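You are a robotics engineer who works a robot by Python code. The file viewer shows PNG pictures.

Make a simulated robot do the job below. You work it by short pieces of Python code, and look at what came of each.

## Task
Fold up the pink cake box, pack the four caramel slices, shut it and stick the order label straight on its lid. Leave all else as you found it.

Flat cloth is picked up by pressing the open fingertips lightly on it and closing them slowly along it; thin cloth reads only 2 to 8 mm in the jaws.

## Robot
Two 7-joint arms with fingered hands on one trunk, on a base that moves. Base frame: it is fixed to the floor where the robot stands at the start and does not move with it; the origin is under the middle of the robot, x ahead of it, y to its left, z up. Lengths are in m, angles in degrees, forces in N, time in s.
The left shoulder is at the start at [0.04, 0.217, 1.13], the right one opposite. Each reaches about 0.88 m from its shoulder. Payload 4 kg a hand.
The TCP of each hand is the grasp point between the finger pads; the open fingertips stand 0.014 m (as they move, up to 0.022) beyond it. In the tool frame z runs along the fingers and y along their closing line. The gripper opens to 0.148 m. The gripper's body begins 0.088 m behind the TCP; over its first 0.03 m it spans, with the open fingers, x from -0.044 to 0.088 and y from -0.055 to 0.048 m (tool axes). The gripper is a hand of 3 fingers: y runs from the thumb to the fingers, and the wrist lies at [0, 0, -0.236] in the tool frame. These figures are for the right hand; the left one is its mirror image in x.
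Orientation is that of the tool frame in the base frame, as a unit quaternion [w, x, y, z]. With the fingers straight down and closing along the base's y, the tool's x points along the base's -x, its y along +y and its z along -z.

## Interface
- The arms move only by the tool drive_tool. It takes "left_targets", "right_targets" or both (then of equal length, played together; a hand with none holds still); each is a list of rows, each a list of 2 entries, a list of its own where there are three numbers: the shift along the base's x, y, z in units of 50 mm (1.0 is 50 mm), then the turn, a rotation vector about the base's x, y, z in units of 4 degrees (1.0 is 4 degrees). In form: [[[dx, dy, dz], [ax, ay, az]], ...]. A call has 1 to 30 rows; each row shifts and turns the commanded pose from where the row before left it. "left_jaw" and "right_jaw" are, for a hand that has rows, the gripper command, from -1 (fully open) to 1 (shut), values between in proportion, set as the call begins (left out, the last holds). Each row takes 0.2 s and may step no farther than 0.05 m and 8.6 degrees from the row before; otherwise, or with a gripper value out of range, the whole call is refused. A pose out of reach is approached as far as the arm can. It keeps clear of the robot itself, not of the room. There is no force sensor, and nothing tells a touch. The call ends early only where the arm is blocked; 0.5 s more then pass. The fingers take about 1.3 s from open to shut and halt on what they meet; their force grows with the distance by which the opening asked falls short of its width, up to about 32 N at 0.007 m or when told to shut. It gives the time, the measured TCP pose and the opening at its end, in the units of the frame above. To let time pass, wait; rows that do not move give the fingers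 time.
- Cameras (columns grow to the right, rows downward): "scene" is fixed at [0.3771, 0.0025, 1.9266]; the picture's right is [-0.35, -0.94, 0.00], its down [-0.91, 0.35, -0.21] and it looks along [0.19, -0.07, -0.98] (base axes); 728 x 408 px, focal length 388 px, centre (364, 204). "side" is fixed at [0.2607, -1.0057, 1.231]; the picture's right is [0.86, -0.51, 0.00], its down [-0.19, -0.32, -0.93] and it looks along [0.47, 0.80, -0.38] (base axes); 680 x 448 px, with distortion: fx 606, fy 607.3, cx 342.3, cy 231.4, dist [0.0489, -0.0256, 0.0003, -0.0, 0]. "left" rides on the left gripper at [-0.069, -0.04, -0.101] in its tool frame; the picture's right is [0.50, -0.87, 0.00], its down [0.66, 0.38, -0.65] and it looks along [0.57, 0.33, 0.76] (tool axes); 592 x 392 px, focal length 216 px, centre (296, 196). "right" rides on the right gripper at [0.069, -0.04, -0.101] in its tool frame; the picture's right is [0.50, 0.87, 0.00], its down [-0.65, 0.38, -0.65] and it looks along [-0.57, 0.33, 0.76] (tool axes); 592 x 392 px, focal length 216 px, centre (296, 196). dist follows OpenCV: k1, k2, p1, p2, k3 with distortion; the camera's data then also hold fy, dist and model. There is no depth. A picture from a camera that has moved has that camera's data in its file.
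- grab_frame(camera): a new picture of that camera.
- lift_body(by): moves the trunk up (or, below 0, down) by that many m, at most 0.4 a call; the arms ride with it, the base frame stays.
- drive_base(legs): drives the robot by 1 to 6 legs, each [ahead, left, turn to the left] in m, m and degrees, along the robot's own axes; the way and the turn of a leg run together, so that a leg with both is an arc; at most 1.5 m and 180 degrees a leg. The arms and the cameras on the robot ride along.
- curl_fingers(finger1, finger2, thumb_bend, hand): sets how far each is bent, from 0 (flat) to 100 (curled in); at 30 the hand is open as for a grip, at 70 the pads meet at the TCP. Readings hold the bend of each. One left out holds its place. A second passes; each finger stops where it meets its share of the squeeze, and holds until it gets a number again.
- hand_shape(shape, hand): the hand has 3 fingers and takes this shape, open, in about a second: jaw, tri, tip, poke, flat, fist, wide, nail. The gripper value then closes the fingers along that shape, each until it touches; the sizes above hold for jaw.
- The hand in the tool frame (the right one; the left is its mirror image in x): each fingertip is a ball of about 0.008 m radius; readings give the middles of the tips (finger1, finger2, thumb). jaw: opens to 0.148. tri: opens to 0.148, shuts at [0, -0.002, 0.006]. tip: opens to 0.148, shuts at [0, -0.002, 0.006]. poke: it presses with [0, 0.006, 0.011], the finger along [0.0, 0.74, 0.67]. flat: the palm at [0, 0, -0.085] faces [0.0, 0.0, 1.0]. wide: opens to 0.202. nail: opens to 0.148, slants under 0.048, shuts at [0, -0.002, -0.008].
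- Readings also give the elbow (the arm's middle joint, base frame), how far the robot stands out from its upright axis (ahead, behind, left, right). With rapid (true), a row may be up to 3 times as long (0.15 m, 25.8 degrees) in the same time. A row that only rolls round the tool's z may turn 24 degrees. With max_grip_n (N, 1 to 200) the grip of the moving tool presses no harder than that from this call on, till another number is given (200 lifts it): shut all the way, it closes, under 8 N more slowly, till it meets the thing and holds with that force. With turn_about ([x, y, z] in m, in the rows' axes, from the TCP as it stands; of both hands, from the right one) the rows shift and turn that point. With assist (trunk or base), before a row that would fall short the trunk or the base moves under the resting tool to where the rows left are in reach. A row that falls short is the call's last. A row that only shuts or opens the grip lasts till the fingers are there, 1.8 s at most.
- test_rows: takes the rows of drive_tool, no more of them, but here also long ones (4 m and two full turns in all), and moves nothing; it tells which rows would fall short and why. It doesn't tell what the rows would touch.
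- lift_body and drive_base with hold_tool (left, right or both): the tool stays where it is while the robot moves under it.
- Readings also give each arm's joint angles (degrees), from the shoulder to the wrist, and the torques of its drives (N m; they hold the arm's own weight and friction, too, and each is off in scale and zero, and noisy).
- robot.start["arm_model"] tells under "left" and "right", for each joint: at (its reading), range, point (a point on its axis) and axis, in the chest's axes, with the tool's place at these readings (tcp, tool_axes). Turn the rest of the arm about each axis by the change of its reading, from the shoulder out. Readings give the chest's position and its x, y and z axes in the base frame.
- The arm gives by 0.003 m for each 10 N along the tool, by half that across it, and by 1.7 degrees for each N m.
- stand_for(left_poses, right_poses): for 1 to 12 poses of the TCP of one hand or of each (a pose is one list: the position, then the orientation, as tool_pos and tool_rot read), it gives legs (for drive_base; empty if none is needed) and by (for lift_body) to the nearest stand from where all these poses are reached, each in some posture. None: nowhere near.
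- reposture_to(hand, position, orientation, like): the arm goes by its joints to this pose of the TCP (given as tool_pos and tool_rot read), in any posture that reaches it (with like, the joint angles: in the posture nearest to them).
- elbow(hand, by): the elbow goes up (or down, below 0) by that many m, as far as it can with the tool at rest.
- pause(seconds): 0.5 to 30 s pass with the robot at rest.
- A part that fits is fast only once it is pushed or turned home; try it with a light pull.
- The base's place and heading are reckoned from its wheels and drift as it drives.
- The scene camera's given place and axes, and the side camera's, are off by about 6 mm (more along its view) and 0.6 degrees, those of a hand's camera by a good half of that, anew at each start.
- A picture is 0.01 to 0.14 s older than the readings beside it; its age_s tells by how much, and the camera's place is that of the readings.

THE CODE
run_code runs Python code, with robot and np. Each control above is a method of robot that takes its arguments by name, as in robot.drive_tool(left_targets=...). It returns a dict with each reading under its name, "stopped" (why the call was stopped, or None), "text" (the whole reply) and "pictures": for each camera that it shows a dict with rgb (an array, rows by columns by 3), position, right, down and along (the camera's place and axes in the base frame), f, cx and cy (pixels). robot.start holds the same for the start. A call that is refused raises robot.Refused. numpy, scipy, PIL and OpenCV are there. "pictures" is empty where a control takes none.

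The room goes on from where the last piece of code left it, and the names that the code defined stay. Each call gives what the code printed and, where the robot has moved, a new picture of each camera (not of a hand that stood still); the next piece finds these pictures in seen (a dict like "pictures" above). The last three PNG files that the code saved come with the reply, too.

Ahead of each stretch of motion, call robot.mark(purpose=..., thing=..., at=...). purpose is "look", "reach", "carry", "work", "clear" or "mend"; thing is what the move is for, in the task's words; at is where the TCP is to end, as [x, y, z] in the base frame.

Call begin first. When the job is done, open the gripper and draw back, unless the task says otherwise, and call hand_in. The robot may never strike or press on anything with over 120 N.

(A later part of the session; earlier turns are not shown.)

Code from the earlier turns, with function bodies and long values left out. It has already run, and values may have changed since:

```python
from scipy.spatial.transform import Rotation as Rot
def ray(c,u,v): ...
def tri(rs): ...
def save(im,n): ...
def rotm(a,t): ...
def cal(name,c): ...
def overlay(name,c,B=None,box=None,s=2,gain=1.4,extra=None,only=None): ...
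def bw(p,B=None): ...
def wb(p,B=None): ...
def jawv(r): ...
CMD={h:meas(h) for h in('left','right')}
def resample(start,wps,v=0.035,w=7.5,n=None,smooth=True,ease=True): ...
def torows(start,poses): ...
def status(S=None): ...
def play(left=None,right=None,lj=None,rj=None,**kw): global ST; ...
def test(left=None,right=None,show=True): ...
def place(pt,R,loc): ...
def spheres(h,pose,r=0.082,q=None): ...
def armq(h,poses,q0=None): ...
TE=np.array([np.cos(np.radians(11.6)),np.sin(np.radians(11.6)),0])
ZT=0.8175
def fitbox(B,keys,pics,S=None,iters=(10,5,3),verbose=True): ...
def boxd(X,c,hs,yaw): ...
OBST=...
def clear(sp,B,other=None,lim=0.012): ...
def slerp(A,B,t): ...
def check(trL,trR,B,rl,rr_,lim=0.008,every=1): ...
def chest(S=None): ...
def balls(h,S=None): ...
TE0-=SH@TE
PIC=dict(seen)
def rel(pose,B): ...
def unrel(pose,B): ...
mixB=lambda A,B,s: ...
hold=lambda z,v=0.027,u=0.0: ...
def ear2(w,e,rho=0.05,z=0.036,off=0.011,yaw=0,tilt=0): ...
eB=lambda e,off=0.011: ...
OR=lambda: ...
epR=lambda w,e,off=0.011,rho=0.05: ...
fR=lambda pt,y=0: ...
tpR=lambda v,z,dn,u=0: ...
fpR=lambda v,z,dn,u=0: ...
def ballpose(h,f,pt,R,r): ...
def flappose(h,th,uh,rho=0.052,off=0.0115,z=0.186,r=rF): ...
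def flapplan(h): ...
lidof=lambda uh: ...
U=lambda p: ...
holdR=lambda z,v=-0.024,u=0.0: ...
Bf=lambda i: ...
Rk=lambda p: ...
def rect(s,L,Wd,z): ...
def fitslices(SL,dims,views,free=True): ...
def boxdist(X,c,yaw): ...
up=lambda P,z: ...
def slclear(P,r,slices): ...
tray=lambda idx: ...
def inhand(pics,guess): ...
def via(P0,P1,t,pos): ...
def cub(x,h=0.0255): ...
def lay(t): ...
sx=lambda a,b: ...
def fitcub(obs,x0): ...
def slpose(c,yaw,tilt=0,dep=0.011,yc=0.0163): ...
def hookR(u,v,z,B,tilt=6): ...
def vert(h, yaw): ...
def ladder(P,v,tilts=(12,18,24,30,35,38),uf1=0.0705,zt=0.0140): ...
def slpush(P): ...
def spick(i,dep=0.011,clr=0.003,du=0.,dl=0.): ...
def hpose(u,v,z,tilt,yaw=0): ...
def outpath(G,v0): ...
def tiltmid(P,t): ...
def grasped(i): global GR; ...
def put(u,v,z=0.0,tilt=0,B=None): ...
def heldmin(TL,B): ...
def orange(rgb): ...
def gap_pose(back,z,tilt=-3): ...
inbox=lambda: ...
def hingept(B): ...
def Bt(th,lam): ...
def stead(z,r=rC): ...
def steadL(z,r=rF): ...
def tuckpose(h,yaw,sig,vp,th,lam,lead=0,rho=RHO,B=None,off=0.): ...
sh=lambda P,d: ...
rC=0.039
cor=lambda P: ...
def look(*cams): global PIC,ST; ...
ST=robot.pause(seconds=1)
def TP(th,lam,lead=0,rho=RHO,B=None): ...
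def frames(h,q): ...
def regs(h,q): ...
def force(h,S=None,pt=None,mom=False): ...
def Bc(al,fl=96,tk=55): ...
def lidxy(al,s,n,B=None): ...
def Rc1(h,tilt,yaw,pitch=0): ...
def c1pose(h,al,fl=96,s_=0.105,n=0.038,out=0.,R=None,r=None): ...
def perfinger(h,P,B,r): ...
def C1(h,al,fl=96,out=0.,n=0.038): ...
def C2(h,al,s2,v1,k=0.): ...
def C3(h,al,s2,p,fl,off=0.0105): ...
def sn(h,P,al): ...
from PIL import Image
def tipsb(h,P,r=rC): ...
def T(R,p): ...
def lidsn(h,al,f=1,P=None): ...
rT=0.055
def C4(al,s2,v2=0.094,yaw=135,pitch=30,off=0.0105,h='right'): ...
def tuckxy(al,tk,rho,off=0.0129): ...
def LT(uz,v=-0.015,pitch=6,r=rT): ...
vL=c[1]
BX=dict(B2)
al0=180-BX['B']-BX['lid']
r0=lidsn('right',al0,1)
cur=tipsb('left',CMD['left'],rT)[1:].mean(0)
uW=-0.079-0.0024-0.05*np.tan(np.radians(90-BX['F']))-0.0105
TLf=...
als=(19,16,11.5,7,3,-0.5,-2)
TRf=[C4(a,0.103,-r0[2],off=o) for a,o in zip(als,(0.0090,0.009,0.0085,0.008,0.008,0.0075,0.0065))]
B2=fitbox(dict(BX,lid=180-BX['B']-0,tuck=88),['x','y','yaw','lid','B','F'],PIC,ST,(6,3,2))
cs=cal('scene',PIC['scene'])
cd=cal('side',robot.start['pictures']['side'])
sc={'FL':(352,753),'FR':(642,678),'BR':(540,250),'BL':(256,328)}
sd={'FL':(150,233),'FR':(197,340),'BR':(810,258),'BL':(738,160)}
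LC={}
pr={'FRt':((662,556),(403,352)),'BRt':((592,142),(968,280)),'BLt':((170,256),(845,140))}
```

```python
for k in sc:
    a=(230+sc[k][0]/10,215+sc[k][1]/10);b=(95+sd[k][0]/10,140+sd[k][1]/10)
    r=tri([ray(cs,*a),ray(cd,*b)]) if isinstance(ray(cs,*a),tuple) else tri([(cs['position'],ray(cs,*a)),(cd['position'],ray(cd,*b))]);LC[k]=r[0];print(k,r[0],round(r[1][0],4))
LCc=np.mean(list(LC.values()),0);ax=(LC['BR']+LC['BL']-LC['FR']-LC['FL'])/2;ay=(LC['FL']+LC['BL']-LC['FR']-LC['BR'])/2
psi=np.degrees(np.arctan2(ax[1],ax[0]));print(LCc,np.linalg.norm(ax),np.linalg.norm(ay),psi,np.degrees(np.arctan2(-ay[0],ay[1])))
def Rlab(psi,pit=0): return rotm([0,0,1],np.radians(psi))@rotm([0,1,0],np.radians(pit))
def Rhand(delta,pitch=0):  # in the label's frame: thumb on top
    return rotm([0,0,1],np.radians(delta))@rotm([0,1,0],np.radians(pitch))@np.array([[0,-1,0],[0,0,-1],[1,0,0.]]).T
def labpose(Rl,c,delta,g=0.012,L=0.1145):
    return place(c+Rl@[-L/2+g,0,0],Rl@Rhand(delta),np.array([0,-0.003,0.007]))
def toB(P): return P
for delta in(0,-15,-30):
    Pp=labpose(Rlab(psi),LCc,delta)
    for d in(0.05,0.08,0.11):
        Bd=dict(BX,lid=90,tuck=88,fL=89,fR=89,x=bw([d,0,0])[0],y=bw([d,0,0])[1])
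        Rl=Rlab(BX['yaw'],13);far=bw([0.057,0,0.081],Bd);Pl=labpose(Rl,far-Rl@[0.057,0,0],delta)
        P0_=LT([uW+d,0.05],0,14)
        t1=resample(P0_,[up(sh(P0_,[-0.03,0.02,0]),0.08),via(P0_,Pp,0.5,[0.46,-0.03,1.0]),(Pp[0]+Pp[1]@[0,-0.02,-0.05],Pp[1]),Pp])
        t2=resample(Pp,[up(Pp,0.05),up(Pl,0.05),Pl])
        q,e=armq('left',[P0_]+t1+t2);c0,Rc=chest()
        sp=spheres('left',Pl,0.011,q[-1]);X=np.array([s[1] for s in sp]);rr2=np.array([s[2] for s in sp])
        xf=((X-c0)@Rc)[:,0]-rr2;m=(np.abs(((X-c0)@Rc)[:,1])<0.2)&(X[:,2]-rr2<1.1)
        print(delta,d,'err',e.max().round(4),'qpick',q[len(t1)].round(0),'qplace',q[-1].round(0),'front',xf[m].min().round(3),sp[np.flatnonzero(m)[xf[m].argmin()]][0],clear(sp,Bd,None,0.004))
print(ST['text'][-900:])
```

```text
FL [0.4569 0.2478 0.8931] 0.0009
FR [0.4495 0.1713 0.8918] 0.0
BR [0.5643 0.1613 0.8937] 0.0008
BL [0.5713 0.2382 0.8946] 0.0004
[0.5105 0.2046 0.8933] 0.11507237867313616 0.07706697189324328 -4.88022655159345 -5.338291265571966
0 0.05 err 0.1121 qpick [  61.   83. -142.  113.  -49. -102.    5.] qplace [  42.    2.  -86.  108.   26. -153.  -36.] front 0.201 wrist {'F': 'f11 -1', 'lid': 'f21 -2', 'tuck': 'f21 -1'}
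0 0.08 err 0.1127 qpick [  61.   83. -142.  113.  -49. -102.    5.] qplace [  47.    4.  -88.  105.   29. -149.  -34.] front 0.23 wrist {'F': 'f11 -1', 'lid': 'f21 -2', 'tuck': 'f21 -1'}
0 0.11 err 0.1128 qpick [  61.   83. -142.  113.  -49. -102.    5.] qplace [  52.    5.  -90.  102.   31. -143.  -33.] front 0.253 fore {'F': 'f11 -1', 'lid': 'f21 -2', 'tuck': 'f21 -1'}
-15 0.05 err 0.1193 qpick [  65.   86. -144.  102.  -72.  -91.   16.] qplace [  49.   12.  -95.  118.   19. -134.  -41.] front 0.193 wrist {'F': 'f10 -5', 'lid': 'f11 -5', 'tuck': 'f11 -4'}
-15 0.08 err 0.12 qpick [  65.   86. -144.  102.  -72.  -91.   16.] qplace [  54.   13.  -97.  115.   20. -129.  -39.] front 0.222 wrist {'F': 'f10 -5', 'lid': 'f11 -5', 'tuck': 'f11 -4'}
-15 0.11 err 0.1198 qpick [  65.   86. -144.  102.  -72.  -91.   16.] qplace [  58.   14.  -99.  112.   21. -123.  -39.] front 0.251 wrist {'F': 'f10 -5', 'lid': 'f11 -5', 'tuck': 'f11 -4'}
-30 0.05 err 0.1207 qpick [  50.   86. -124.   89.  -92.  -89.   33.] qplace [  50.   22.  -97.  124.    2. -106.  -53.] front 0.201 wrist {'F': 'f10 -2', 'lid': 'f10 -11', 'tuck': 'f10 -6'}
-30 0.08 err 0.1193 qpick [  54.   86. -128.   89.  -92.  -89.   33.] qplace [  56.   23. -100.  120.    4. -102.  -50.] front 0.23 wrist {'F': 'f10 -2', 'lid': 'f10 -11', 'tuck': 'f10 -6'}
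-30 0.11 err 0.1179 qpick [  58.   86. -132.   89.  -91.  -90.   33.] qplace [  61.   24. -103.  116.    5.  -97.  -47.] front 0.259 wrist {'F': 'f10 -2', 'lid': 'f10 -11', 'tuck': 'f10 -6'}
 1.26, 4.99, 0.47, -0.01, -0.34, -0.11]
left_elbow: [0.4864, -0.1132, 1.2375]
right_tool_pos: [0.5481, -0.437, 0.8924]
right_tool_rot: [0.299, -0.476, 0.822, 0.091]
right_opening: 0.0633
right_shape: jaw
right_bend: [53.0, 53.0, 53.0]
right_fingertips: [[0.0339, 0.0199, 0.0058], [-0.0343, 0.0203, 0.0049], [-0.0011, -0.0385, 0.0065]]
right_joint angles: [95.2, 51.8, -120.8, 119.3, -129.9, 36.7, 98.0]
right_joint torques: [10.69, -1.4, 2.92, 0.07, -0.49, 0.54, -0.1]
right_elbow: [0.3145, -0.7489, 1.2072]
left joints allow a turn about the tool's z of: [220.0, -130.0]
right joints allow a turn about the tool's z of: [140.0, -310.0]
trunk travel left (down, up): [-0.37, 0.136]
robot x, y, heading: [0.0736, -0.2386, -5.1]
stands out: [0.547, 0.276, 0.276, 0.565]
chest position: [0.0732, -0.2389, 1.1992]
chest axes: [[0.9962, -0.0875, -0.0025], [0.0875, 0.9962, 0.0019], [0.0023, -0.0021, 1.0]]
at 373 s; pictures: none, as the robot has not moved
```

```python
BX=dict(BX,x=0.5549,y=-0.2970,yaw=9.5,lid=90.5,tuck=88,fL=89,fR=89)
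R0=CMD['right'];L0=CMD['left'];dP=0.10
Rw=(bw([0.125,-0.185,0.165]),Rc1('right',25,135,12))
TRg=[up(R0,0.012),sh(R0,[0.002,-0.004,0.04]),sh(R0,[0.012,-0.012,0.07])]
TRg+=resample(TRg[-1],[Rw],n=6)
uP=tipsb('left',L0,rT)[1:,0].mean()
TLg=[L0,L0]+[sh(L0,[d,0,0]) for d in(0.003,0.016,0.037,0.060,0.082,0.097,0.103)]
ds=[0,0,0,0.013,0.034,0.057,0.079,0.094,0.10]
check(TLg,TRg,lambda i:dict(BX,x=bw([ds[i],0,0])[0],y=bw([ds[i],0,0])[1]),rT,rC,0.01)
robot.mark(purpose='carry',thing='shut pink cake box: back from the table edge',at=[float(x) for x in TLg[-1][0]])
play(left=TLg,right=TRg)
status()
look()
B2=fitbox(dict(BX,x=bw([0.10,0,0])[0],y=bw([0.10,0,0])[1]),['x','y','yaw','lid','F'],PIC,ST,(8,4,2))
save(overlay('side',PIC['side'],B2,(180,150,440,350),4,2.5),'s1.png')
Image.fromarray(np.clip(PIC['side']['rgb']*2.2,0,255).astype(np.uint8)).crop((180,150,440,350)).resize((1040,800),Image.BICUBIC).save('s2.png')
save(overlay('right',PIC['right'],B2,None,2,1.5),'s3.png')
print(180-B2['B']-B2['lid'])
```

```text
0 L {'F': 'f22 1', 'tuck': 'f22 8'} R {'lid': 'f22 1', 'fR': 'f22 7', 'iR': 'f22 9'}
1 L {'F': 'f22 1', 'tuck': 'f22 8'} R {}
2 L {'F': 'f22 -2', 'tuck': 'f22 5'} R {}
3 L {'F': 'f22 -2', 'tuck': 'f22 5'} R {}
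4 L {'F': 'f22 -2', 'tuck': 'f22 5'} R {}
5 L {'F': 'f22 -2', 'tuck': 'f22 5'} R {}
6 L {'F': 'f22 -2', 'tuck': 'f22 5'} R {}
7 L {'F': 'f22 -2', 'tuck': 'f22 5'} R {}
8 L {'F': 'f22 -2', 'tuck': 'f22 5'} R {}
N 9 ik 0.0002 0.0002 [  94.    4. -115.  100.  100.  -83.   19.] [  99.   26. -115.   54.  -67.   76.   21.]
t 375.0 stopped: None
left pos [ 0.531  -0.3015  0.8694] err mm [-2.2  2.3  0.1] deg 0.4 open 0.0954 bend [44.0, 44.0, 44.0] 
   q [95.5, 3.5, -115.8, 102.0, 100.5, -83.2, 21.2] tq [18.03, 0.18, 5.86, -0.17, -0.08, -0.43, -0.07] 
   tips(box) [[-0.0768, -0.0006, 0.0298], [0.0047, -0.0482, 0.0489], [0.004, 0.0478, 0.0516]]
right pos [ 0.7067 -0.4552  0.9844] err mm [-2.   3.6 -0.6] deg 0.3 open 0.0617 bend [53.0, 53.0, 53.0] 
   q [99.2, 28.5, -112.9, 58.6, -69.9, 75.0, 25.4] tq [19.99, -0.41, 5.8, -0.79, 0.29, 0.08, -0.11] 
   tips(box) [[0.0884, -0.1878, 0.1473], [0.1323, -0.1448, 0.1773], [0.1546, -0.2022, 0.1535]]
{'x': (0.6507, 0.0001), 'y': (-0.2787, 0.0003), 'yaw': (11.2, 0.1), 'lid': (87.1, 0.2), 'F': (85.9, 0.5)} [126, 244, 148, 211] med 0.67
3.049993205307757
at 375 s; pictures: scene, right, left, side, s1.png, s2.png, s3.png
```

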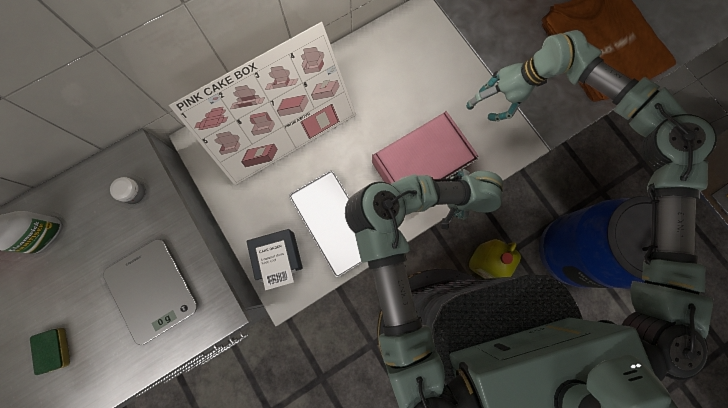

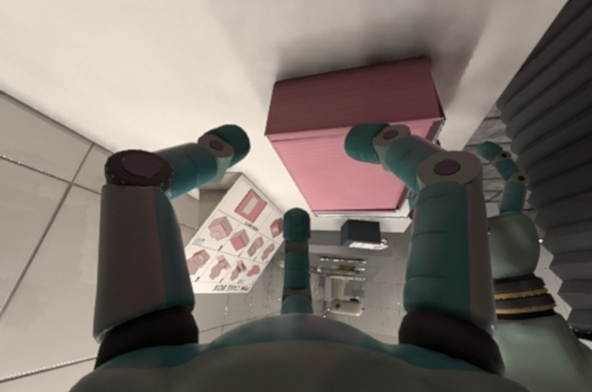

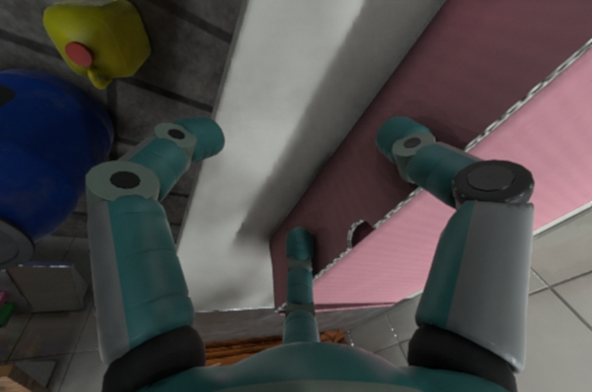

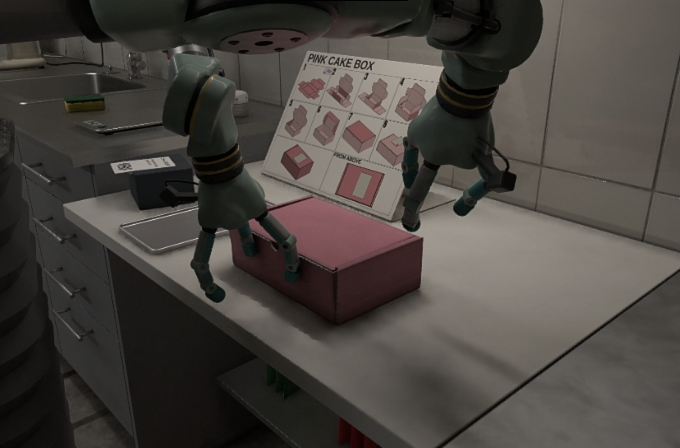

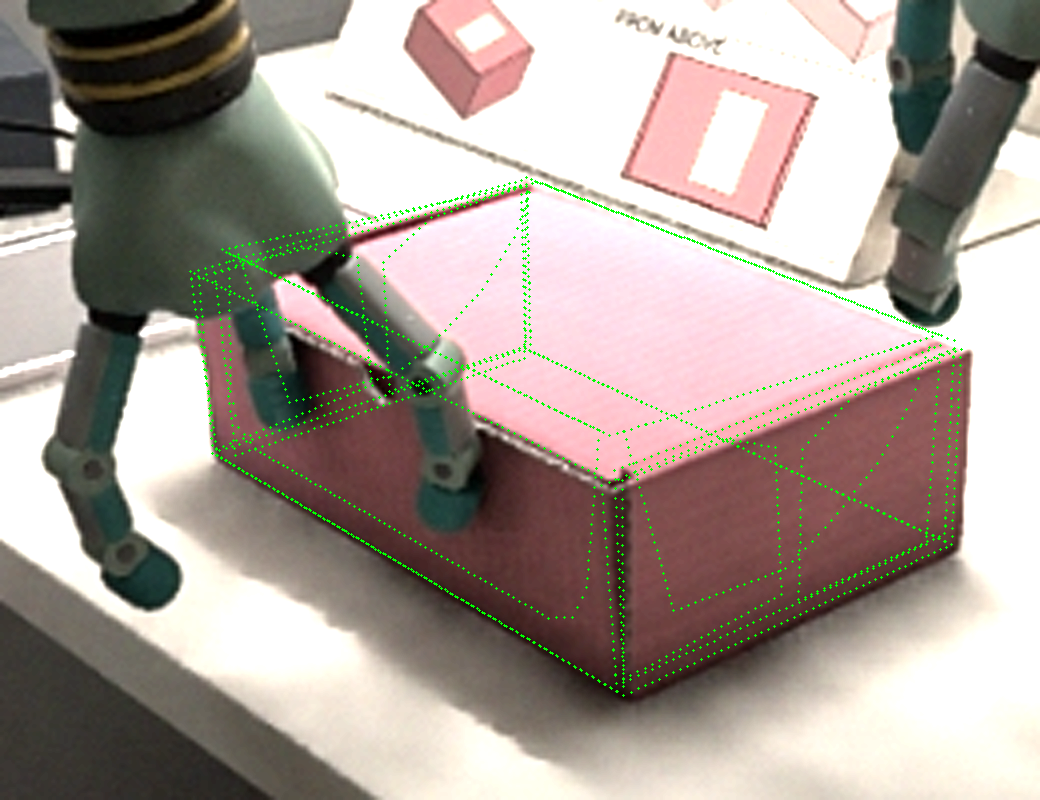

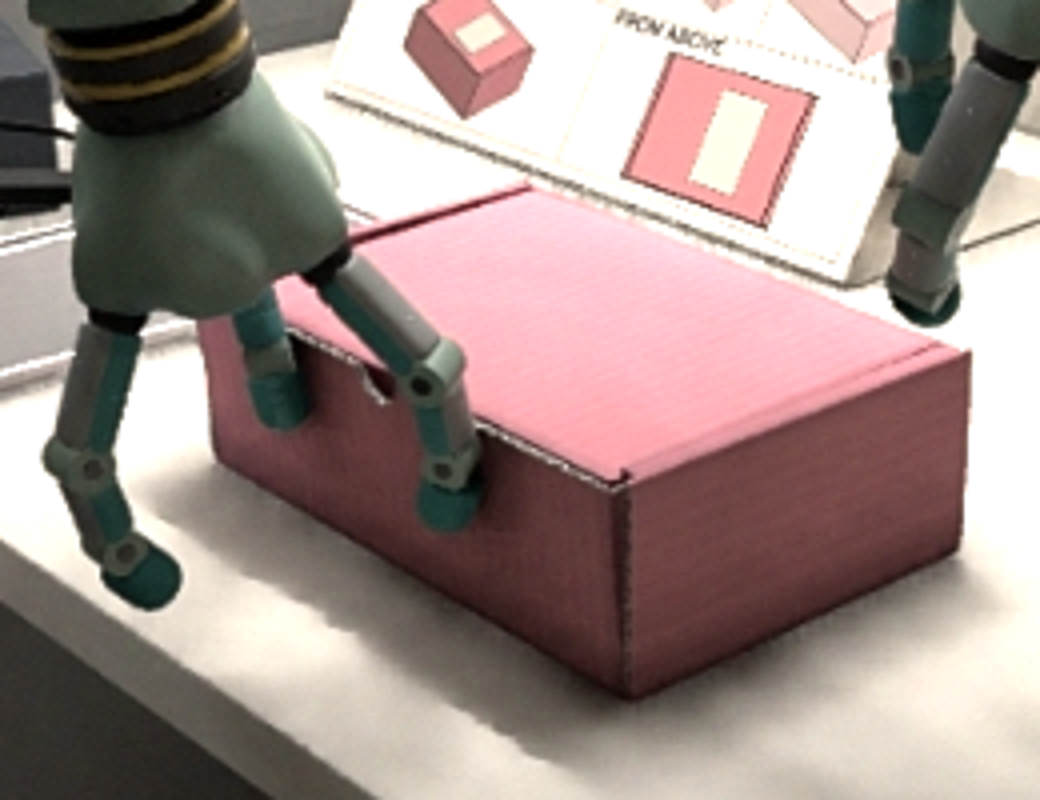

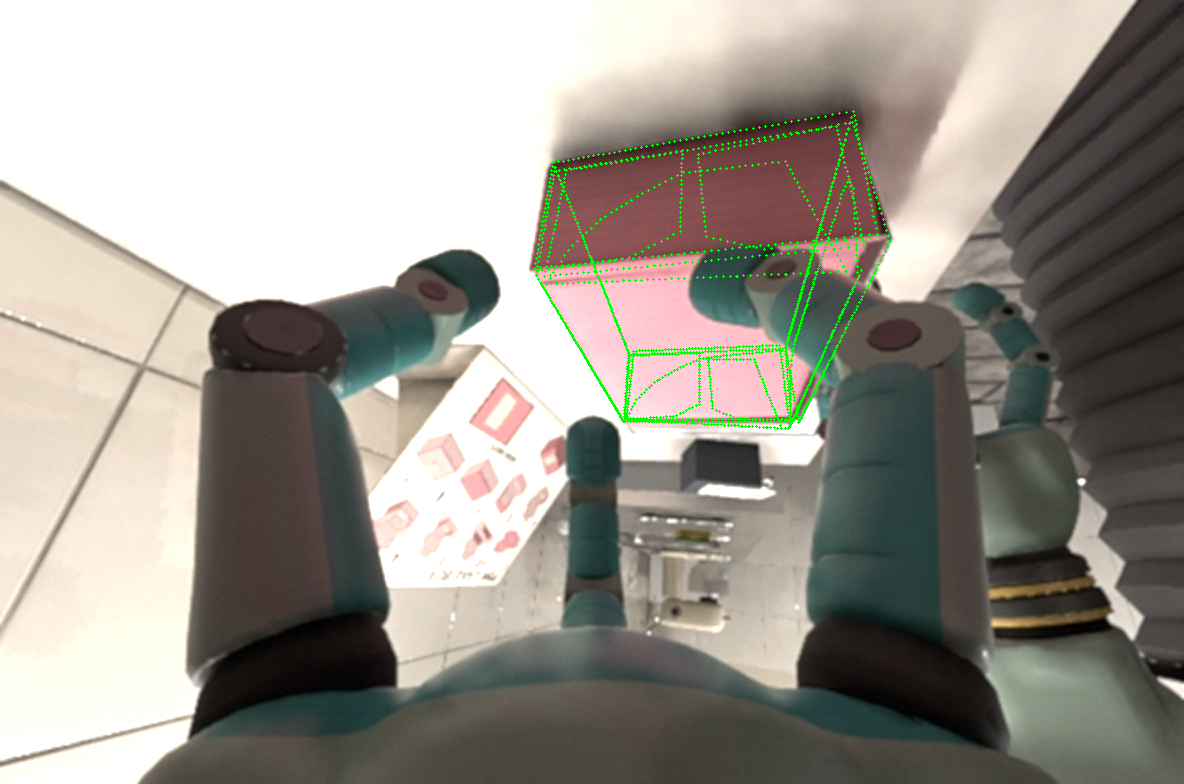

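```python
B2=fitbox(dict(B2,lid=90.5,B=90,F=87),['x','y','yaw'],PIC,ST,(4,3,2));BX=dict(B2)
OBST['printer']=lambda X:boxd(X,[0.540,0.205,0.855],[0.056,0.060,0.0375],-5)
c0,Rc=chest();shL=c0+Rc@[0.0346,0.2157,0.0012]
def wrist(P): return P[0]-0.236*P[1][:,2]
delta=-8
Pp=labpose(Rlab(psi),LCc,delta);Ppre=(Pp[0]-Rlab(psi)@[0.05,0,0],Pp[1])
L0=CMD['left']
def fromw(w,R): return (np.array(w)+0.236*R[:,2],R)
def Rdir(head,pit,roll):  # z heading, pitch below horizontal, roll about z from thumb-up
    return rotm([0,0,1],np.radians(head))@Rhand(0,pit)@rotm([0,0,1],np.radians(roll))
print(wrist(L0),wrist(Ppre),np.degrees(Rot.from_matrix(Ppre[1]@L0[1].T).magnitude()))
W=[sh(L0,[-0.018,0.01,0.015]),
   fromw([0.445,-0.19,1.155],slerp(L0[1],Ppre[1],0.08)),
   fromw([0.425,-0.02,1.14],slerp(L0[1],Ppre[1],0.25)),
   fromw([0.345,0.135,1.075],slerp(L0[1],Ppre[1],0.55)),
   fromw([0.215,0.235,0.965],slerp(L0[1],Ppre[1],0.86)),
   Ppre]
TLh=resample(L0,W,v=0.045,w=7.8)
for P in TLh: print(P[0].round(3),wrist(P).round(3),round(np.linalg.norm(wrist(P)-shL),3))
check(TLh,None,BX,lambda i:max(0.02,rT-0.01*i),rC,0.012)
_=test(left=TLh)
```

```text
{'x': (0.6505, 0.0001), 'y': (-0.278, 0.0003), 'yaw': (11.2, 0.1)} [129, 230, 116, 190] med 0.60
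[ 0.4769 -0.3134  1.0983] [0.1787 0.2669 0.8903] 105.01272873529915
[ 0.52  -0.289  0.884] [ 0.463 -0.299  1.113] 0.439
[ 0.517 -0.257  0.9  ] [ 0.454 -0.27   1.127] 0.411
[ 0.521 -0.215  0.916] [ 0.449 -0.232  1.14 ] 0.384
[ 0.525 -0.173  0.929] [ 0.446 -0.193  1.151] 0.36
[ 0.532 -0.13   0.936] [ 0.44  -0.154  1.153] 0.338
[ 0.538 -0.086  0.939] [ 0.435 -0.114  1.15 ] 0.321
[ 0.546 -0.042  0.942] [ 0.431 -0.073  1.146] 0.308
[0.551 0.    0.945] [ 0.424 -0.033  1.141] 0.299
[0.552 0.039 0.947] [0.408 0.004 1.13 ] 0.287
[0.55  0.076 0.948] [0.387 0.041 1.115] 0.279
[0.548 0.112 0.95 ] [0.368 0.08  1.099] 0.279
[0.542 0.144 0.95 ] [0.347 0.117 1.08 ] 0.286
[0.528 0.166 0.948] [0.32  0.146 1.057] 0.293
[0.506 0.181 0.943] [0.288 0.17  1.032] 0.303
[0.483 0.193 0.937] [0.257 0.194 1.005] 0.321
[0.46  0.205 0.93 ] [0.229 0.219 0.977] 0.346
[0.438 0.212 0.918] [0.206 0.241 0.945] 0.377
[0.421 0.214 0.902] [0.189 0.259 0.91 ] 0.411
[0.409 0.214 0.89 ] [0.179 0.267 0.89 ] 0.43
0 L {'F': 'th2 5', 'tuck': 'th2 12'} R {}
1 L {'F': 'th2 4'} R {}
2 L {'F': 'th2 7', 'eFL': 'th2 11'} R {}
12 L {'printer': 'f11 24'} R {}
13 L {'printer': 'f11 19'} R {}
14 L {'printer': 'f12 17'} R {}
15 L {'printer': 'f12 19'} R {}
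N 19 ik 0.005 0.0 [  56.   87. -144.  109.  -62. -104.   12.] [  99.   28. -113.   57.  -70.   76.   24.]
every row is in reach
left fingertips at the last pose, as now bent (base frame): [[0.423, 0.262, 0.863], [0.403, 0.168, 0.863], [0.412, 0.215, 0.946]]
at 375 s; pictures: scene, side
```

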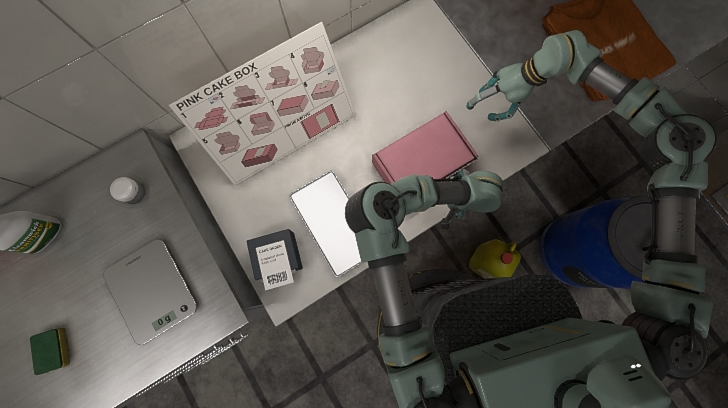

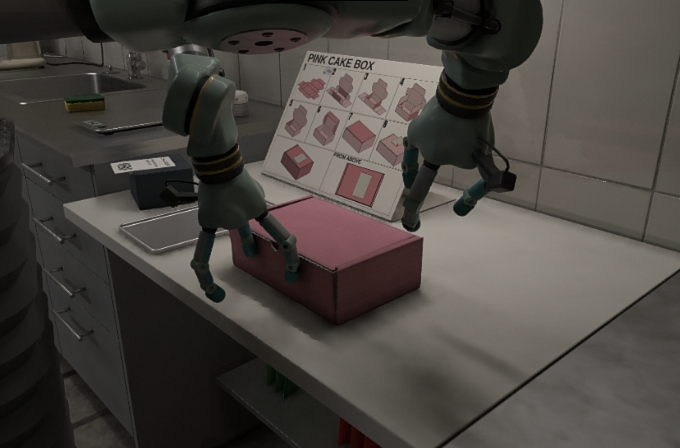

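```python
OBST['label']=lambda X:boxd(X,[LCc[0],LCc[1],0.893],[0.0575,0.0385,0.0005],-5)
def Rw_(t,yaw): return rotm([0,0,1],np.radians(yaw))@slerp(L0[1],Ppre[1],t)
W=[sh(L0,[-0.022,0.008,0.012]),
   fromw([0.435,-0.19,1.135],Rw_(0.10,-3)),
   fromw([0.425,-0.01,1.10],Rw_(0.33,-14)),
   fromw([0.325,0.16,1.03],Rw_(0.62,-20)),
   fromw([0.215,0.255,0.94],Rw_(0.90,-11)),
   Ppre]
TLh=resample(L0,W,v=0.045,w=7.8)
for P in TLh: print(P[0].round(3),wrist(P).round(3),round(np.linalg.norm(wrist(P)-shL),3))
check(TLh,None,BX,lambda i:max(0.02,rT-0.01*i),rC,0.012)
_=test(left=TLh)
Rl=Rlab(BX['yaw'],16);far=bw([0.0575,0,0.0805]);Pl=labpose(Rl,far-Rl@[0.0575,0,0],delta)
carry=resample(Pp,[up(Pp,0.04),fromw([0.30,0.12,0.95],Pp[1]),fromw([0.365,-0.03,0.97],slerp(Pp[1],Pl[1],0.4)),up(Pl,0.03),Pl],v=0.08,w=15)
print(wrist(Pl),len(carry))
_=test(left=TLh[1::2]+[Ppre,Pp]+carry)
q,e=armq('left',TLh+[Pp]+carry);print(q[-1].round(0),e.max(),clear(spheres('left',Pl,0.011,q[-1]),BX,None,0.006))
```

```text
[ 0.518 -0.291  0.881] [ 0.461 -0.301  1.11 ] 0.439
[ 0.514 -0.26   0.892] [ 0.448 -0.273  1.118] 0.41
[ 0.518 -0.218  0.904] [ 0.442 -0.234  1.127] 0.381
[ 0.524 -0.177  0.913] [ 0.438 -0.194  1.132] 0.356
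[ 0.535 -0.137  0.917] [ 0.431 -0.154  1.129] 0.334
[ 0.549 -0.099  0.919] [ 0.428 -0.112  1.121] 0.319
[ 0.563 -0.06   0.92 ] [ 0.426 -0.068  1.112] 0.31
[ 0.572 -0.024  0.922] [ 0.42  -0.024  1.102] 0.305
[0.57  0.006 0.923] [0.403 0.016 1.089] 0.297
[0.56  0.033 0.924] [0.38  0.053 1.074] 0.29
[0.549 0.059 0.925] [0.357 0.091 1.059] 0.292
[0.537 0.085 0.925] [0.337 0.13  1.042] 0.303
[0.519 0.109 0.925] [0.312 0.166 1.022] 0.319
[0.495 0.133 0.922] [0.28  0.194 0.997] 0.335
[0.468 0.156 0.918] [0.247 0.222 0.97 ] 0.359
[0.442 0.179 0.912] [0.219 0.252 0.94 ] 0.392
[0.422 0.2   0.9  ] [0.193 0.259 0.909] 0.413
[0.409 0.214 0.89 ] [0.179 0.267 0.89 ] 0.43
0 L {'F': 'th2 7'} R {}
1 L {'F': 'th2 7'} R {}
2 L {'F': 'th2 0', 'lid': 'th2 9', 'tuck': 'th2 9', 'eFL': 'th2 5', 'oL': 'th2 9', 'iL': 'th2 9'} R {}
3 L {'F': 'f22 2', 'lid': 'f22 10', 'tuck': 'f22 9'} R {}
4 L {'oL': 'f22 10'} R {}
11 L {'printer': 'f10 17'} R {}
12 L {'printer': 'f10 2', 'label': 'f10 7'} R {}
13 L {'printer': 'f11 -2', 'label': 'f10 -5'} R {}
14 L {'printer': 'f12 1', 'label': 'f11 -7'} R {}
15 L {'printer': 'f12 20', 'label': 'f12 -6'} R {}
16 L {'label': 'f12 11'} R {}
N 18 ik 0.0003 0.0 [  56.   87. -144.  109.  -62. -104.   12.] [  99.   28. -113.   57.  -70.   76.   24.]
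every row is in reach
left fingertips at the last pose, as now bent (base frame): [[0.423, 0.262, 0.863], [0.403, 0.168, 0.863], [0.412, 0.215, 0.946]]
[ 0.3757 -0.2979  0.9923] 9
every row is in reach
left fingertips at the last pose, as now bent (base frame): [[0.595, -0.238, 0.898], [0.602, -0.334, 0.902], [0.621, -0.282, 0.98]]
[  52.    9.  -89.  111.   29. -138.  -38.] 0.00029303878591121596 {'F': 'f10 3', 'lid': 'f11 5'}
at 375 s; pictures: scene, side
```

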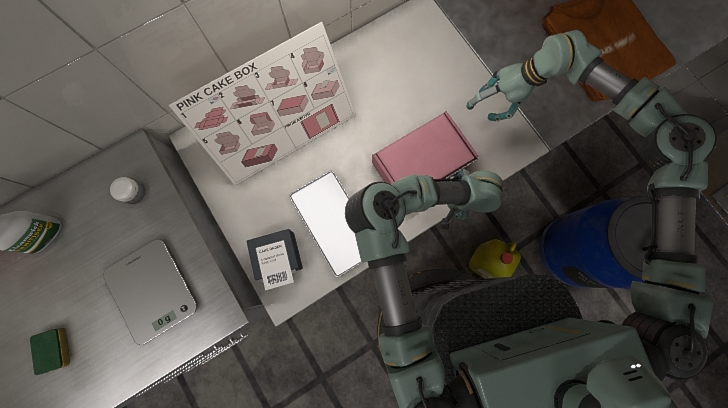

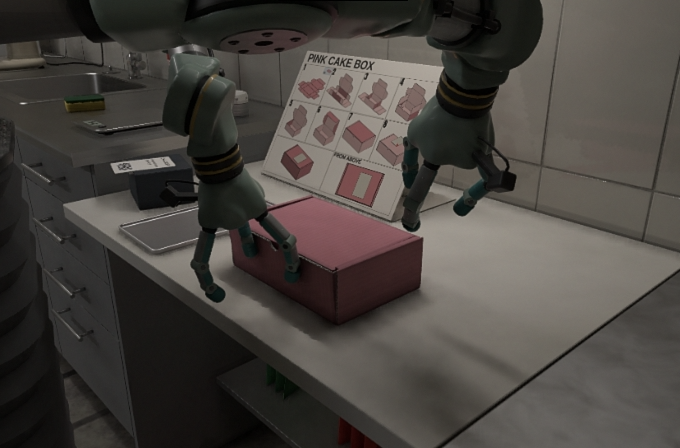

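```python
from scipy.optimize import least_squares
sp0={r_:spheres('left',(np.zeros(3),np.eye(3)),r_) for r_ in(0.055,0.045,0.035,0.025,0.02)}
def spx(P,r_):
    s=sp0[r_];return P[0]+np.array([x[1] for x in s])@P[1].T,np.array([x[2] for x in s])
spc={r_:(np.array([x[1] for x in s]),np.array([x[2] for x in s])) for r_,s in sp0.items()}
def dists(P,r_):
    X=P[0]+spc[r_][0]@P[1].T;rr_=spc[r_][1];Y=(X-c0)@Rc
    col=np.linalg.norm(np.maximum(np.c_[Y[:,0]-0.115,np.abs(Y[:,1])-0.12,X[:,2]-1.0],0),axis=1)-0.10
    tb=np.hypot(np.maximum(TE0-X@TE,0),np.maximum(X[:,2]-ZT,0))
    bx=boxd(X,bw([-0.002,0,0.04]),[0.085,0.125,0.042],BX['yaw'])
    return np.array([(d-rr_).min() for d in(bx,OBST['printer'](X),OBST['label'](X),OBST['tray'](X),OBST['counter'](X),col,tb)])
N=19;rs=[0.055,0.045,0.035,0.025]+[0.02]*(N-4)
init=resample(L0,[sh(L0,[-0.03,0.01,0.015]),fromw([0.43,-0.19,1.155],Rw_(0.08,0)),fromw([0.425,-0.02,1.14],Rw_(0.25,0)),fromw([0.345,0.15,1.085],Rw_(0.55,0)),fromw([0.2,0.25,0.98],Rw_(0.86,0)),Ppre],n=N,ease=False)
def mk(x):
    x=x.reshape(N-1,6);return [(P[0]+d[:3],Rot.from_rotvec(d[3:]).as_matrix()@P[1]) for P,d in zip(init[:-1],x)]+[Ppre]
def res(x):
    Ts=mk(x);ps=np.array([L0[0]]*2+[P[0] for P in Ts]+[Ppre[0]]);Rs=Rot.from_matrix([L0[1]]*2+[P[1] for P in Ts]+[Ppre[1]])
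    dp=np.diff(ps,axis=0);dr=(Rs[1:]*Rs[:-1].inv()).as_rotvec()*0.25
    o=[dp.ravel(),dr.ravel(),1.5*np.diff(dp,axis=0).ravel(),1.5*np.diff(dr,axis=0).ravel(),
       20*np.maximum(np.linalg.norm(dp,axis=1)-0.045,0),20*np.maximum(np.linalg.norm(dr,axis=1)/0.25-0.135,0)*0.25]
    for i,P in enumerate(Ts[:-1]):
        lim=np.array([min(0.03,0.008+0.008*i),0.035,0.033,0.03,0.04,0.035,0.02])
        o.append(10*np.maximum(lim-dists(P,rs[i]),0));o.append([10*max(0.295-np.linalg.norm(wrist(P)-shL),0)])
    return np.concatenate(o)
sol=least_squares(res,np.zeros((N-1)*6),max_nfev=25);TLh=mk(sol.x)
for P,r_ in zip(TLh,rs): print(P[0].round(3),round(np.linalg.norm(wrist(P)-shL),3),(dists(P,r_)*1000).round(0))
rows=np.array(torows(L0,TLh));print(np.linalg.norm(rows[:,0],axis=1).round(2),np.linalg.norm(rows[:,1],axis=1).round(2))
check(TLh,None,BX,lambda i:rs[i],rC,0.012)
_=test(left=TLh)
```

```text
[ 0.513 -0.286  0.878] 0.431 [  7. 362. 381. 161. 517. 122.  30.]
[ 0.499 -0.256  0.89 ] 0.395 [ 19. 339. 357. 141. 486. 105.  43.]
[ 0.491 -0.219  0.903] 0.359 [ 24. 310. 326. 120. 448.  93.  56.]
[ 0.491 -0.178  0.916] 0.329 [ 30. 275. 289.  99. 408.  92.  71.]
[ 0.498 -0.136  0.926] 0.307 [ 30. 238. 251.  77. 366.  92.  83.]
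[ 0.512 -0.095  0.932] 0.297 [ 54. 201. 214.  61. 327.  98.  88.]
[ 0.527 -0.055  0.936] 0.295 [ 85. 168. 181.  60. 290. 110.  92.]
[ 0.54  -0.015  0.94 ] 0.295 [119. 140. 151.  63. 254. 124.  95.]
[0.547 0.024 0.943] 0.295 [153. 106. 123.  67. 218. 138.  98.]
[0.549 0.061 0.948] 0.295 [188.  71.  87.  70. 184. 151. 102.]
[0.543 0.096 0.952] 0.295 [223.  45.  57.  77. 153. 164. 106.]
[0.53  0.126 0.956] 0.295 [256.  35.  39.  93. 127. 174. 109.]
[0.509 0.151 0.956] 0.295 [284.  35.  34. 102. 106. 179. 110.]
[0.482 0.169 0.956] 0.295 [310.  36.  34. 114.  91. 182. 110.]
[0.452 0.182 0.954] 0.302 [332.  43.  33. 121.  71. 186. 107.]
[0.425 0.193 0.946] 0.322 [351.  55.  33. 124.  56. 194.  96.]
[0.408 0.202 0.928] 0.356 [365.  62.  33. 123.  48. 207.  76.]
[0.402 0.209 0.906] 0.397 [375.  63.  32. 122.  40. 221.  53.]
[0.409 0.214 0.89 ] 0.43 [378.  55.  27. 121.  29. 234.  35.]
[0.56 0.71 0.8  0.85 0.88 0.87 0.86 0.84 0.8  0.75 0.7  0.66 0.65 0.66 0.65 0.6  0.53 0.46 0.37] [0.4  0.72 0.9  1.02 1.08 1.13 1.21 1.33 1.49 1.66 1.8  1.91 1.93 1.94 1.94 1.94 1.94 1.82 1.3 ]
0 L {'F': 'th2 10'} R {}
N 19 ik 0.029 0.0 [ 124.  144. -144.  110.  -21.   33. -128.] [  99.   28. -113.   57.  -70.   76.   24.]
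every row is in reach
left fingertips at the last pose, as now bent (base frame): [[0.423, 0.262, 0.863], [0.403, 0.168, 0.863], [0.412, 0.215, 0.946]]
at 375 s; pictures: scene, side
```

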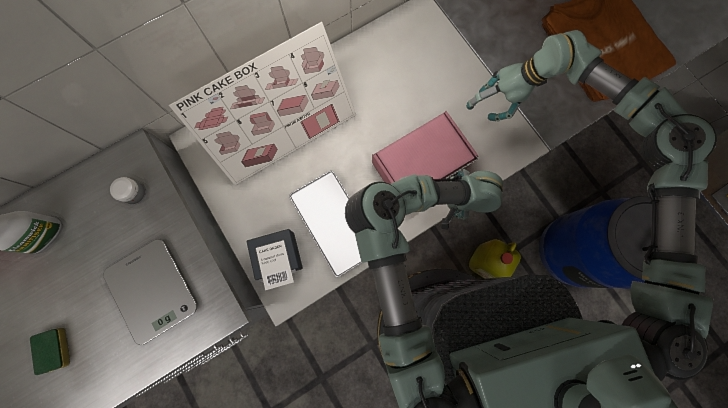

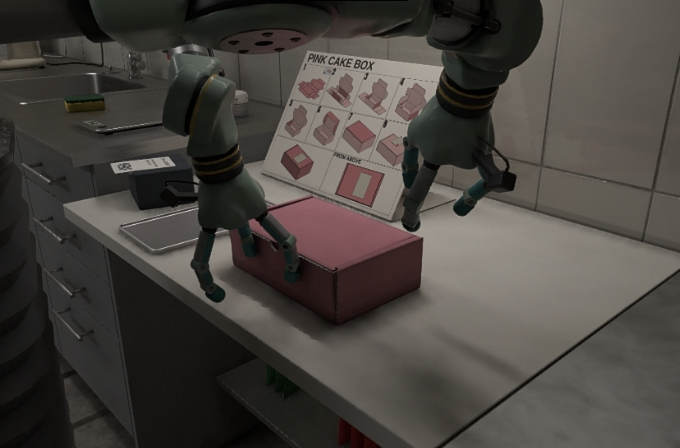

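```python
Image.fromarray(PIC['scene']['rgb']).crop((200,200,320,350)).resize((840,1050),Image.BICUBIC).save('s1.png')
Image.fromarray(np.clip(PIC['side']['rgb']*2.2,0,255).astype(np.uint8)).crop((30,130,200,240)).resize((1190,770),Image.BICUBIC).save('s2.png')
for dl in(-8,0,8,15):
    for vo in(0,-0.02):
        P=labpose(Rlab(psi),LCc+Rlab(psi)@[0,vo,0],dl);print(dl,vo,(dists(P,0.02)*1000).round(0),(P[0]+P[1]@[-0.073,-0.042,-0.108]).round(3))
q,e=armq('left',TLh);print(np.c_[q.round(0),e.round(3)])
```

```text
-8 0 [358.   5.   2. 105.   4. 234.  35.] [0.37  0.305 0.932]
-8 -0.02 [339.   5.   2.  86.  14. 214.  35.] [0.368 0.285 0.932]
0 0 [352.   8.   2.  97.  20. 200.  35.] [0.357 0.291 0.932]
0 -0.02 [334.   8.   2.  78.  32. 180.  35.] [0.355 0.271 0.932]
8 0 [343.   5.   2.  89.  36. 166.  35.] [0.347 0.275 0.932]
8 -0.02 [325.   5.   2.  70.  51. 146.  35.] [0.345 0.255 0.932]
15 0 [336.   3.   2.  83.  51. 136.  35.] [0.339 0.26  0.932]
15 -0.02 [318.   3.   2.  64.  67. 116.  35.] [0.338 0.24  0.932]
[[  97.       5.    -117.     108.      99.     -84.      25.       0.   ]
 [ 100.       8.    -118.     117.      96.     -85.      29.       0.   ]
 [ 103.      13.    -120.     125.      94.     -87.      31.       0.   ]
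 [ 105.      19.    -122.     131.      91.     -88.      29.       0.   ]
 [ 106.      26.    -124.     136.      87.     -89.      23.       0.   ]
 [ 107.      34.    -126.     138.      83.     -89.      14.       0.   ]
 [ 108.      43.    -127.     139.      78.     -87.       2.       0.   ]
 [ 109.      53.    -128.     139.      72.     -84.     -11.       0.   ]
 [ 109.      62.    -130.     139.      65.     -80.     -25.       0.   ]
 [ 110.      72.    -131.     139.      58.     -74.     -39.       0.   ]
 [ 112.      83.    -132.     139.      50.     -67.     -54.       0.   ]
 [ 112.      94.    -133.     139.      43.     -58.     -69.       0.   ]
 [ 110.     105.    -133.     139.      34.     -47.     -82.       0.   ]
 [ 109.     115.    -134.     139.      23.     -36.     -92.       0.   ]
 [ 109.     125.    -136.     138.      11.     -23.    -100.       0.   ]
 [ 111.     135.    -140.     133.      -1.      -8.    -108.       0.   ]
 [ 117.     143.    -143.     126.     -11.       8.    -117.       0.   ]
 [ 119.     144.    -144.     117.     -12.      23.    -129.       0.015]
 [ 124.     144.    -144.     110.     -21.      33.    -128.       0.029]]
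at 375 s; pictures: s1.png, s2.png
```

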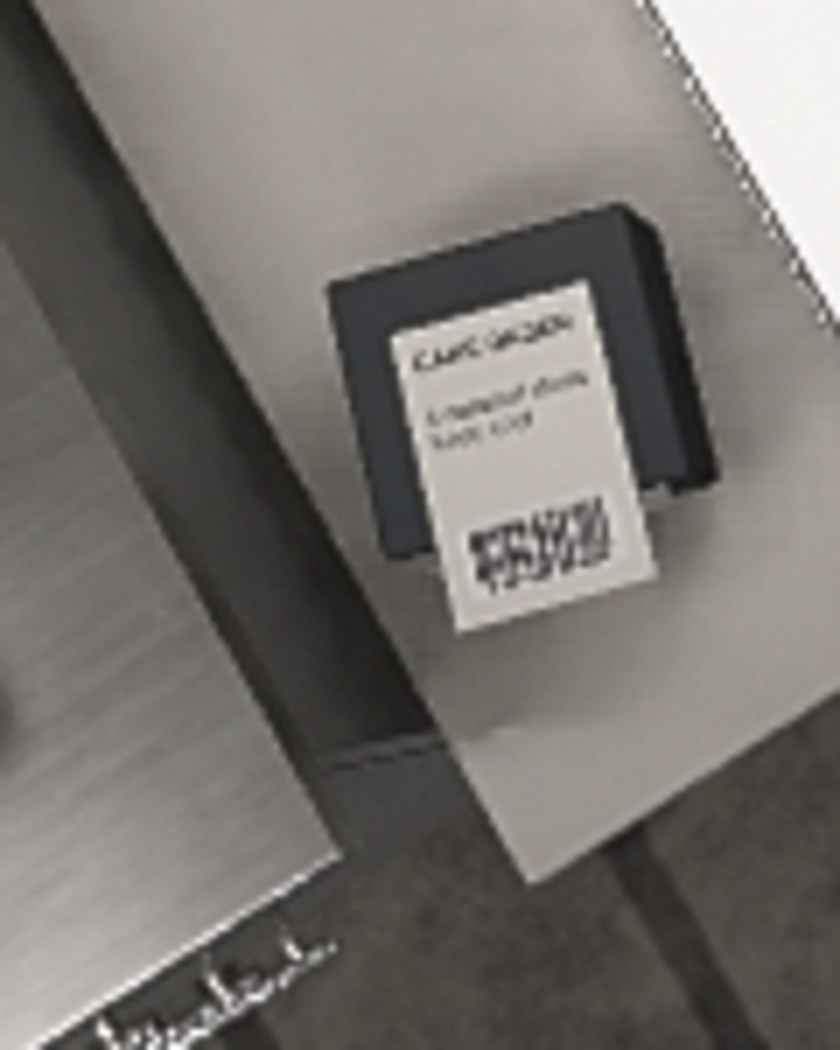

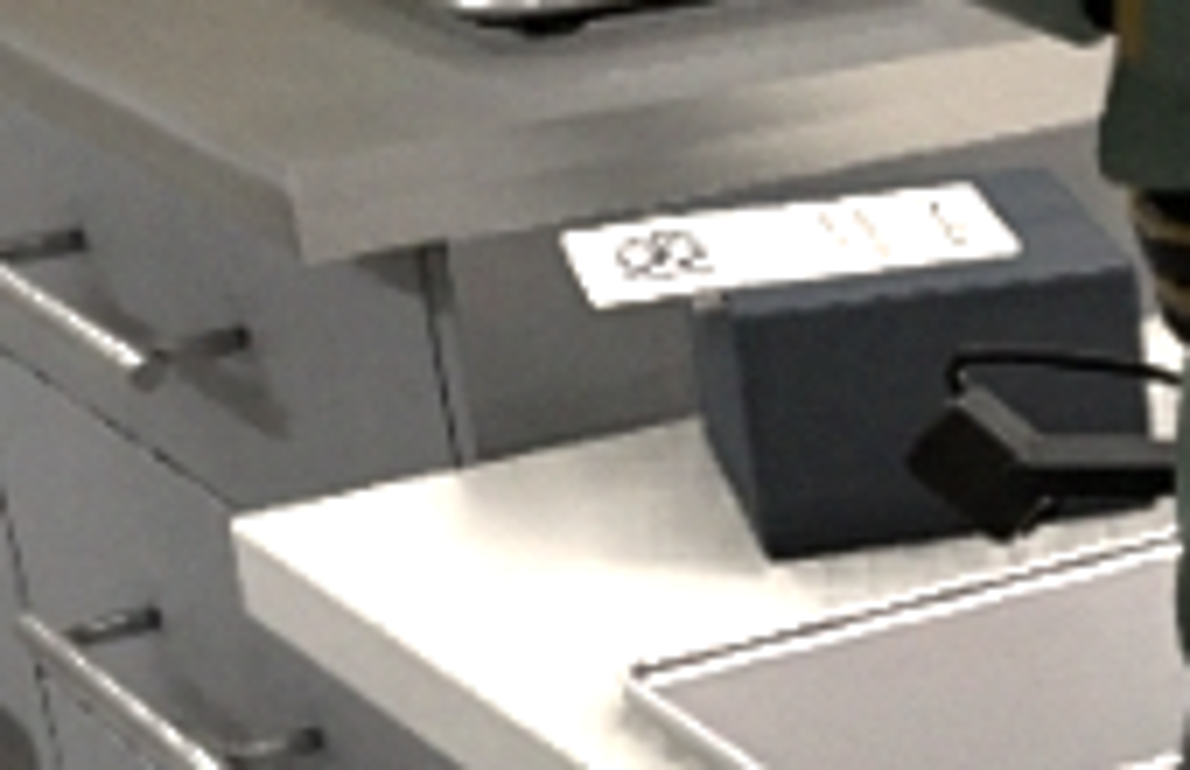

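```python
cs=cal('scene',PIC['scene']);cd=cal('side',PIC['side'])
def rr(c,u,v):
    r=ray(c,u,v);return r if isinstance(r,tuple) else (np.array(c['position']),r)
print('counter',tri([rr(cs,200+342/7,200+857/7),rr(cd,30+288/7,130+170/7)]))
delta=3;vo=-0.006
def labpose(Rl,c,delta,g=0.012,L=0.115,vo=-0.006):
    return place(c+Rl@[-L/2+g,vo,0],Rl@Rhand(delta),np.array([0,-0.003,0.007]))
Pp=labpose(Rlab(psi),LCc,delta);Ppre=(Pp[0]-Rlab(psi)@[0.045,0,0],Pp[1])
print((dists(Pp,0.02)*1000).round(0))
init=[(P[0],slerp(P[1],Ppre[1],(i/(N-1))**4)) for i,P in enumerate(TLh[:-1])]+[Ppre]
sol=least_squares(res,np.zeros((N-1)*6),max_nfev=25);TLh=mk(sol.x)
for P,r_ in list(zip(TLh,rs))[::2]: print(P[0].round(3),round(np.linalg.norm(wrist(P)-shL),3),(dists(P,r_)*1000).round(0))
Rl=Rlab(BX['yaw'],16);far=bw([0.0575,0,0.0805]);Pl=labpose(Rl,far-Rl@[0.0575,0,0],delta)
carry=resample(Pp,[up(Pp,0.04),fromw([0.30,0.11,0.95],Pp[1]),fromw([0.365,-0.03,0.97],slerp(Pp[1],Pl[1],0.4)),up(Pl,0.03),Pl],v=0.08,w=15)
print(len(carry));_=test(left=TLh+[Pp]+carry)
q,e=armq('left',TLh+[Pp]+carry);print(np.c_[q.round(0),e.round(3)][10:])
```

```text
counter (array([0.3952, 0.3071, 0.9061]), [np.float64(0.00035984666358139034), np.float64(0.00035984666358128176)])
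[343.   7.   2.  88.  30. 181.  35.]
[ 0.513 -0.284  0.875] 0.431 [  7. 361. 379. 159. 515. 122.  28.]
[ 0.489 -0.213  0.892] 0.357 [ 24. 301. 316. 110. 440.  91.  45.]
[ 0.497 -0.127  0.909] 0.305 [ 30. 221. 234.  58. 353.  81.  66.]
[ 0.529 -0.043  0.921] 0.295 [ 87. 148. 160.  45. 274. 102.  76.]
[0.55  0.037 0.934] 0.295 [160.  89. 106.  57. 201. 133.  88.]
[0.544 0.108 0.95 ] 0.295 [233.  35.  44.  79. 140. 161. 103.]
[0.506 0.158 0.958] 0.295 [291.  36.  35. 106. 100. 173. 111.]
[0.449 0.184 0.953] 0.302 [333.  44.  33. 118.  69. 172. 104.]
[0.407 0.2   0.925] 0.346 [361.  62.  33. 116.  54. 178.  73.]
[0.413 0.207 0.89 ] 0.396 [365.  52.  24. 105.  45. 181.  35.]
9
every row is in reach
left fingertips at the last pose, as now bent (base frame): [[0.588, -0.245, 0.901], [0.612, -0.338, 0.899], [0.622, -0.288, 0.98]]
[[ 112.      86.    -136.     139.      40.     -62.     -56.       0.   ]
 [ 112.      98.    -136.     139.      32.     -53.     -70.       0.   ]
 [ 111.     108.    -137.     139.      20.     -44.     -79.       0.   ]
 [ 111.     118.    -140.     139.       6.     -34.     -85.       0.   ]
 [ 113.     129.    -143.     138.      -8.     -24.     -90.       0.   ]
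 [ 118.     142.    -144.     134.      -7.     -10.    -110.       0.   ]
 [ 117.     144.    -144.     128.      40.       5.    -169.       0.016]
 [ 115.     144.    -144.     126.      35.       9.    -169.       0.037]
 [ 117.     144.    -144.     125.      34.       8.    -169.       0.055]
 [ 126.     144.    -144.     126.      41.      -4.    -169.       0.063]
 [ 129.     144.    -144.     129.      42.      -8.    -169.       0.049]
 [ 138.     144.    -144.     133.      51.     -23.    -169.       0.066]
 [ 148.     144.    -144.     137.      62.     -40.    -168.       0.109]
 [ 156.     144.    -144.     141.      68.     -57.    -160.       0.163]
 [ 156.     144.    -144.     141.      74.     -57.    -163.       0.221]
 [ 167.     144.    -144.     141.      86.     -75.    -156.       0.28 ]
 [ 167.     144.    -144.     141.      92.     -76.    -157.       0.342]
 [ 167.     144.    -144.     141.      96.     -78.    -156.       0.394]
 [ 167.     144.    -144.     141.      97.     -80.    -155.       0.417]]
at 375 s; pictures: scene, side
```

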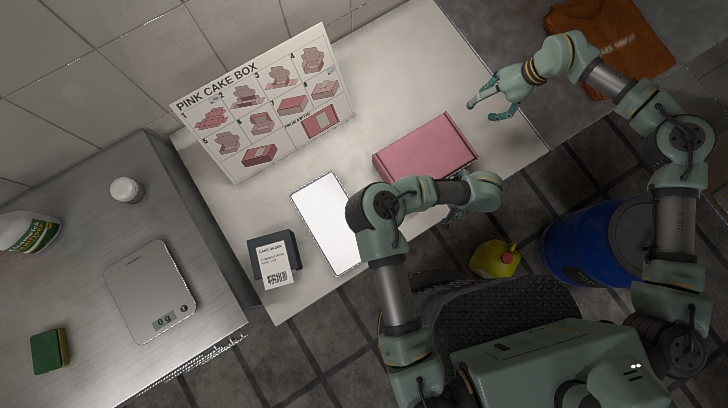

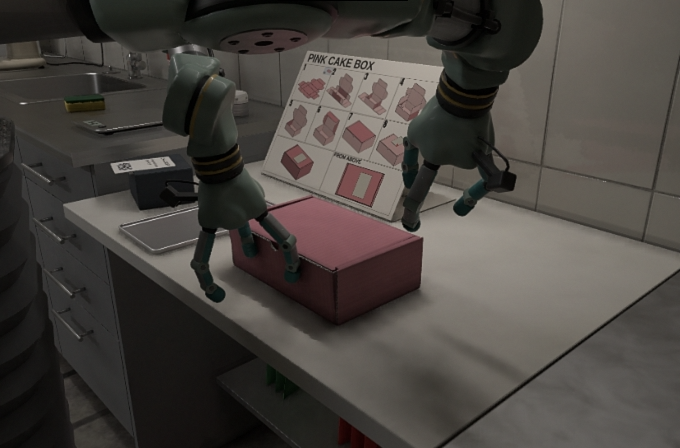

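```python
OBST['counter']=lambda X:boxd(X,[0.638,0.867,0.5],[0.35,0.5,0.41],11.6)
rL=0.021
robot.mark(purpose='reach',thing='order label',at=[float(x) for x in Pp[0]])
play(left=TLh,lj=jawv(rL))
status();print(ST['left_elbow'],ST['chest position'])
look()
Image.fromarray(PIC['left']['rgb']).resize((1184,784),Image.BICUBIC).save('s1.png')
print(balls('left').round(4))
```

```text
t 381.0 stopped: None
left pos [0.4112 0.21   0.8897] err mm [-1.6  3.4 -0.6] deg 0.4 open 0.0259 bend [63.0, 63.0, 63.0] 
   q [28.7, 85.6, -116.4, 117.2, -48.7, -110.9, 4.8] tq [2.58, 13.04, 1.15, 2.7, -0.44, -0.9, -0.05] 
   tips(box) [[-0.1308, 0.541, 0.0595], [-0.1387, 0.5059, 0.0593], [-0.1345, 0.524, 0.0907]]
right pos [ 0.7065 -0.4523  0.984 ] err mm [-2.2  6.5 -1. ] deg 0.2 open 0.0617 bend [53.0, 53.0, 53.0] 
   q [99.2, 28.1, -112.8, 57.8, -69.8, 75.6, 24.9] tq [20.14, 0.36, 5.42, -0.88, 0.28, 0.04, -0.08] 
   tips(box) [[-0.0143, -0.1874, 0.1469], [0.031, -0.1458, 0.1769], [0.0515, -0.2039, 0.1532]]
[0.1742, 0.3348, 1.1444] [0.0758, -0.2362, 1.1989]
[[0.4184 0.2299 0.878 ]
 [0.4173 0.1887 0.8778]
 [0.418  0.21   0.9137]]
at 381 s; pictures: scene, left, side, s1.png
```

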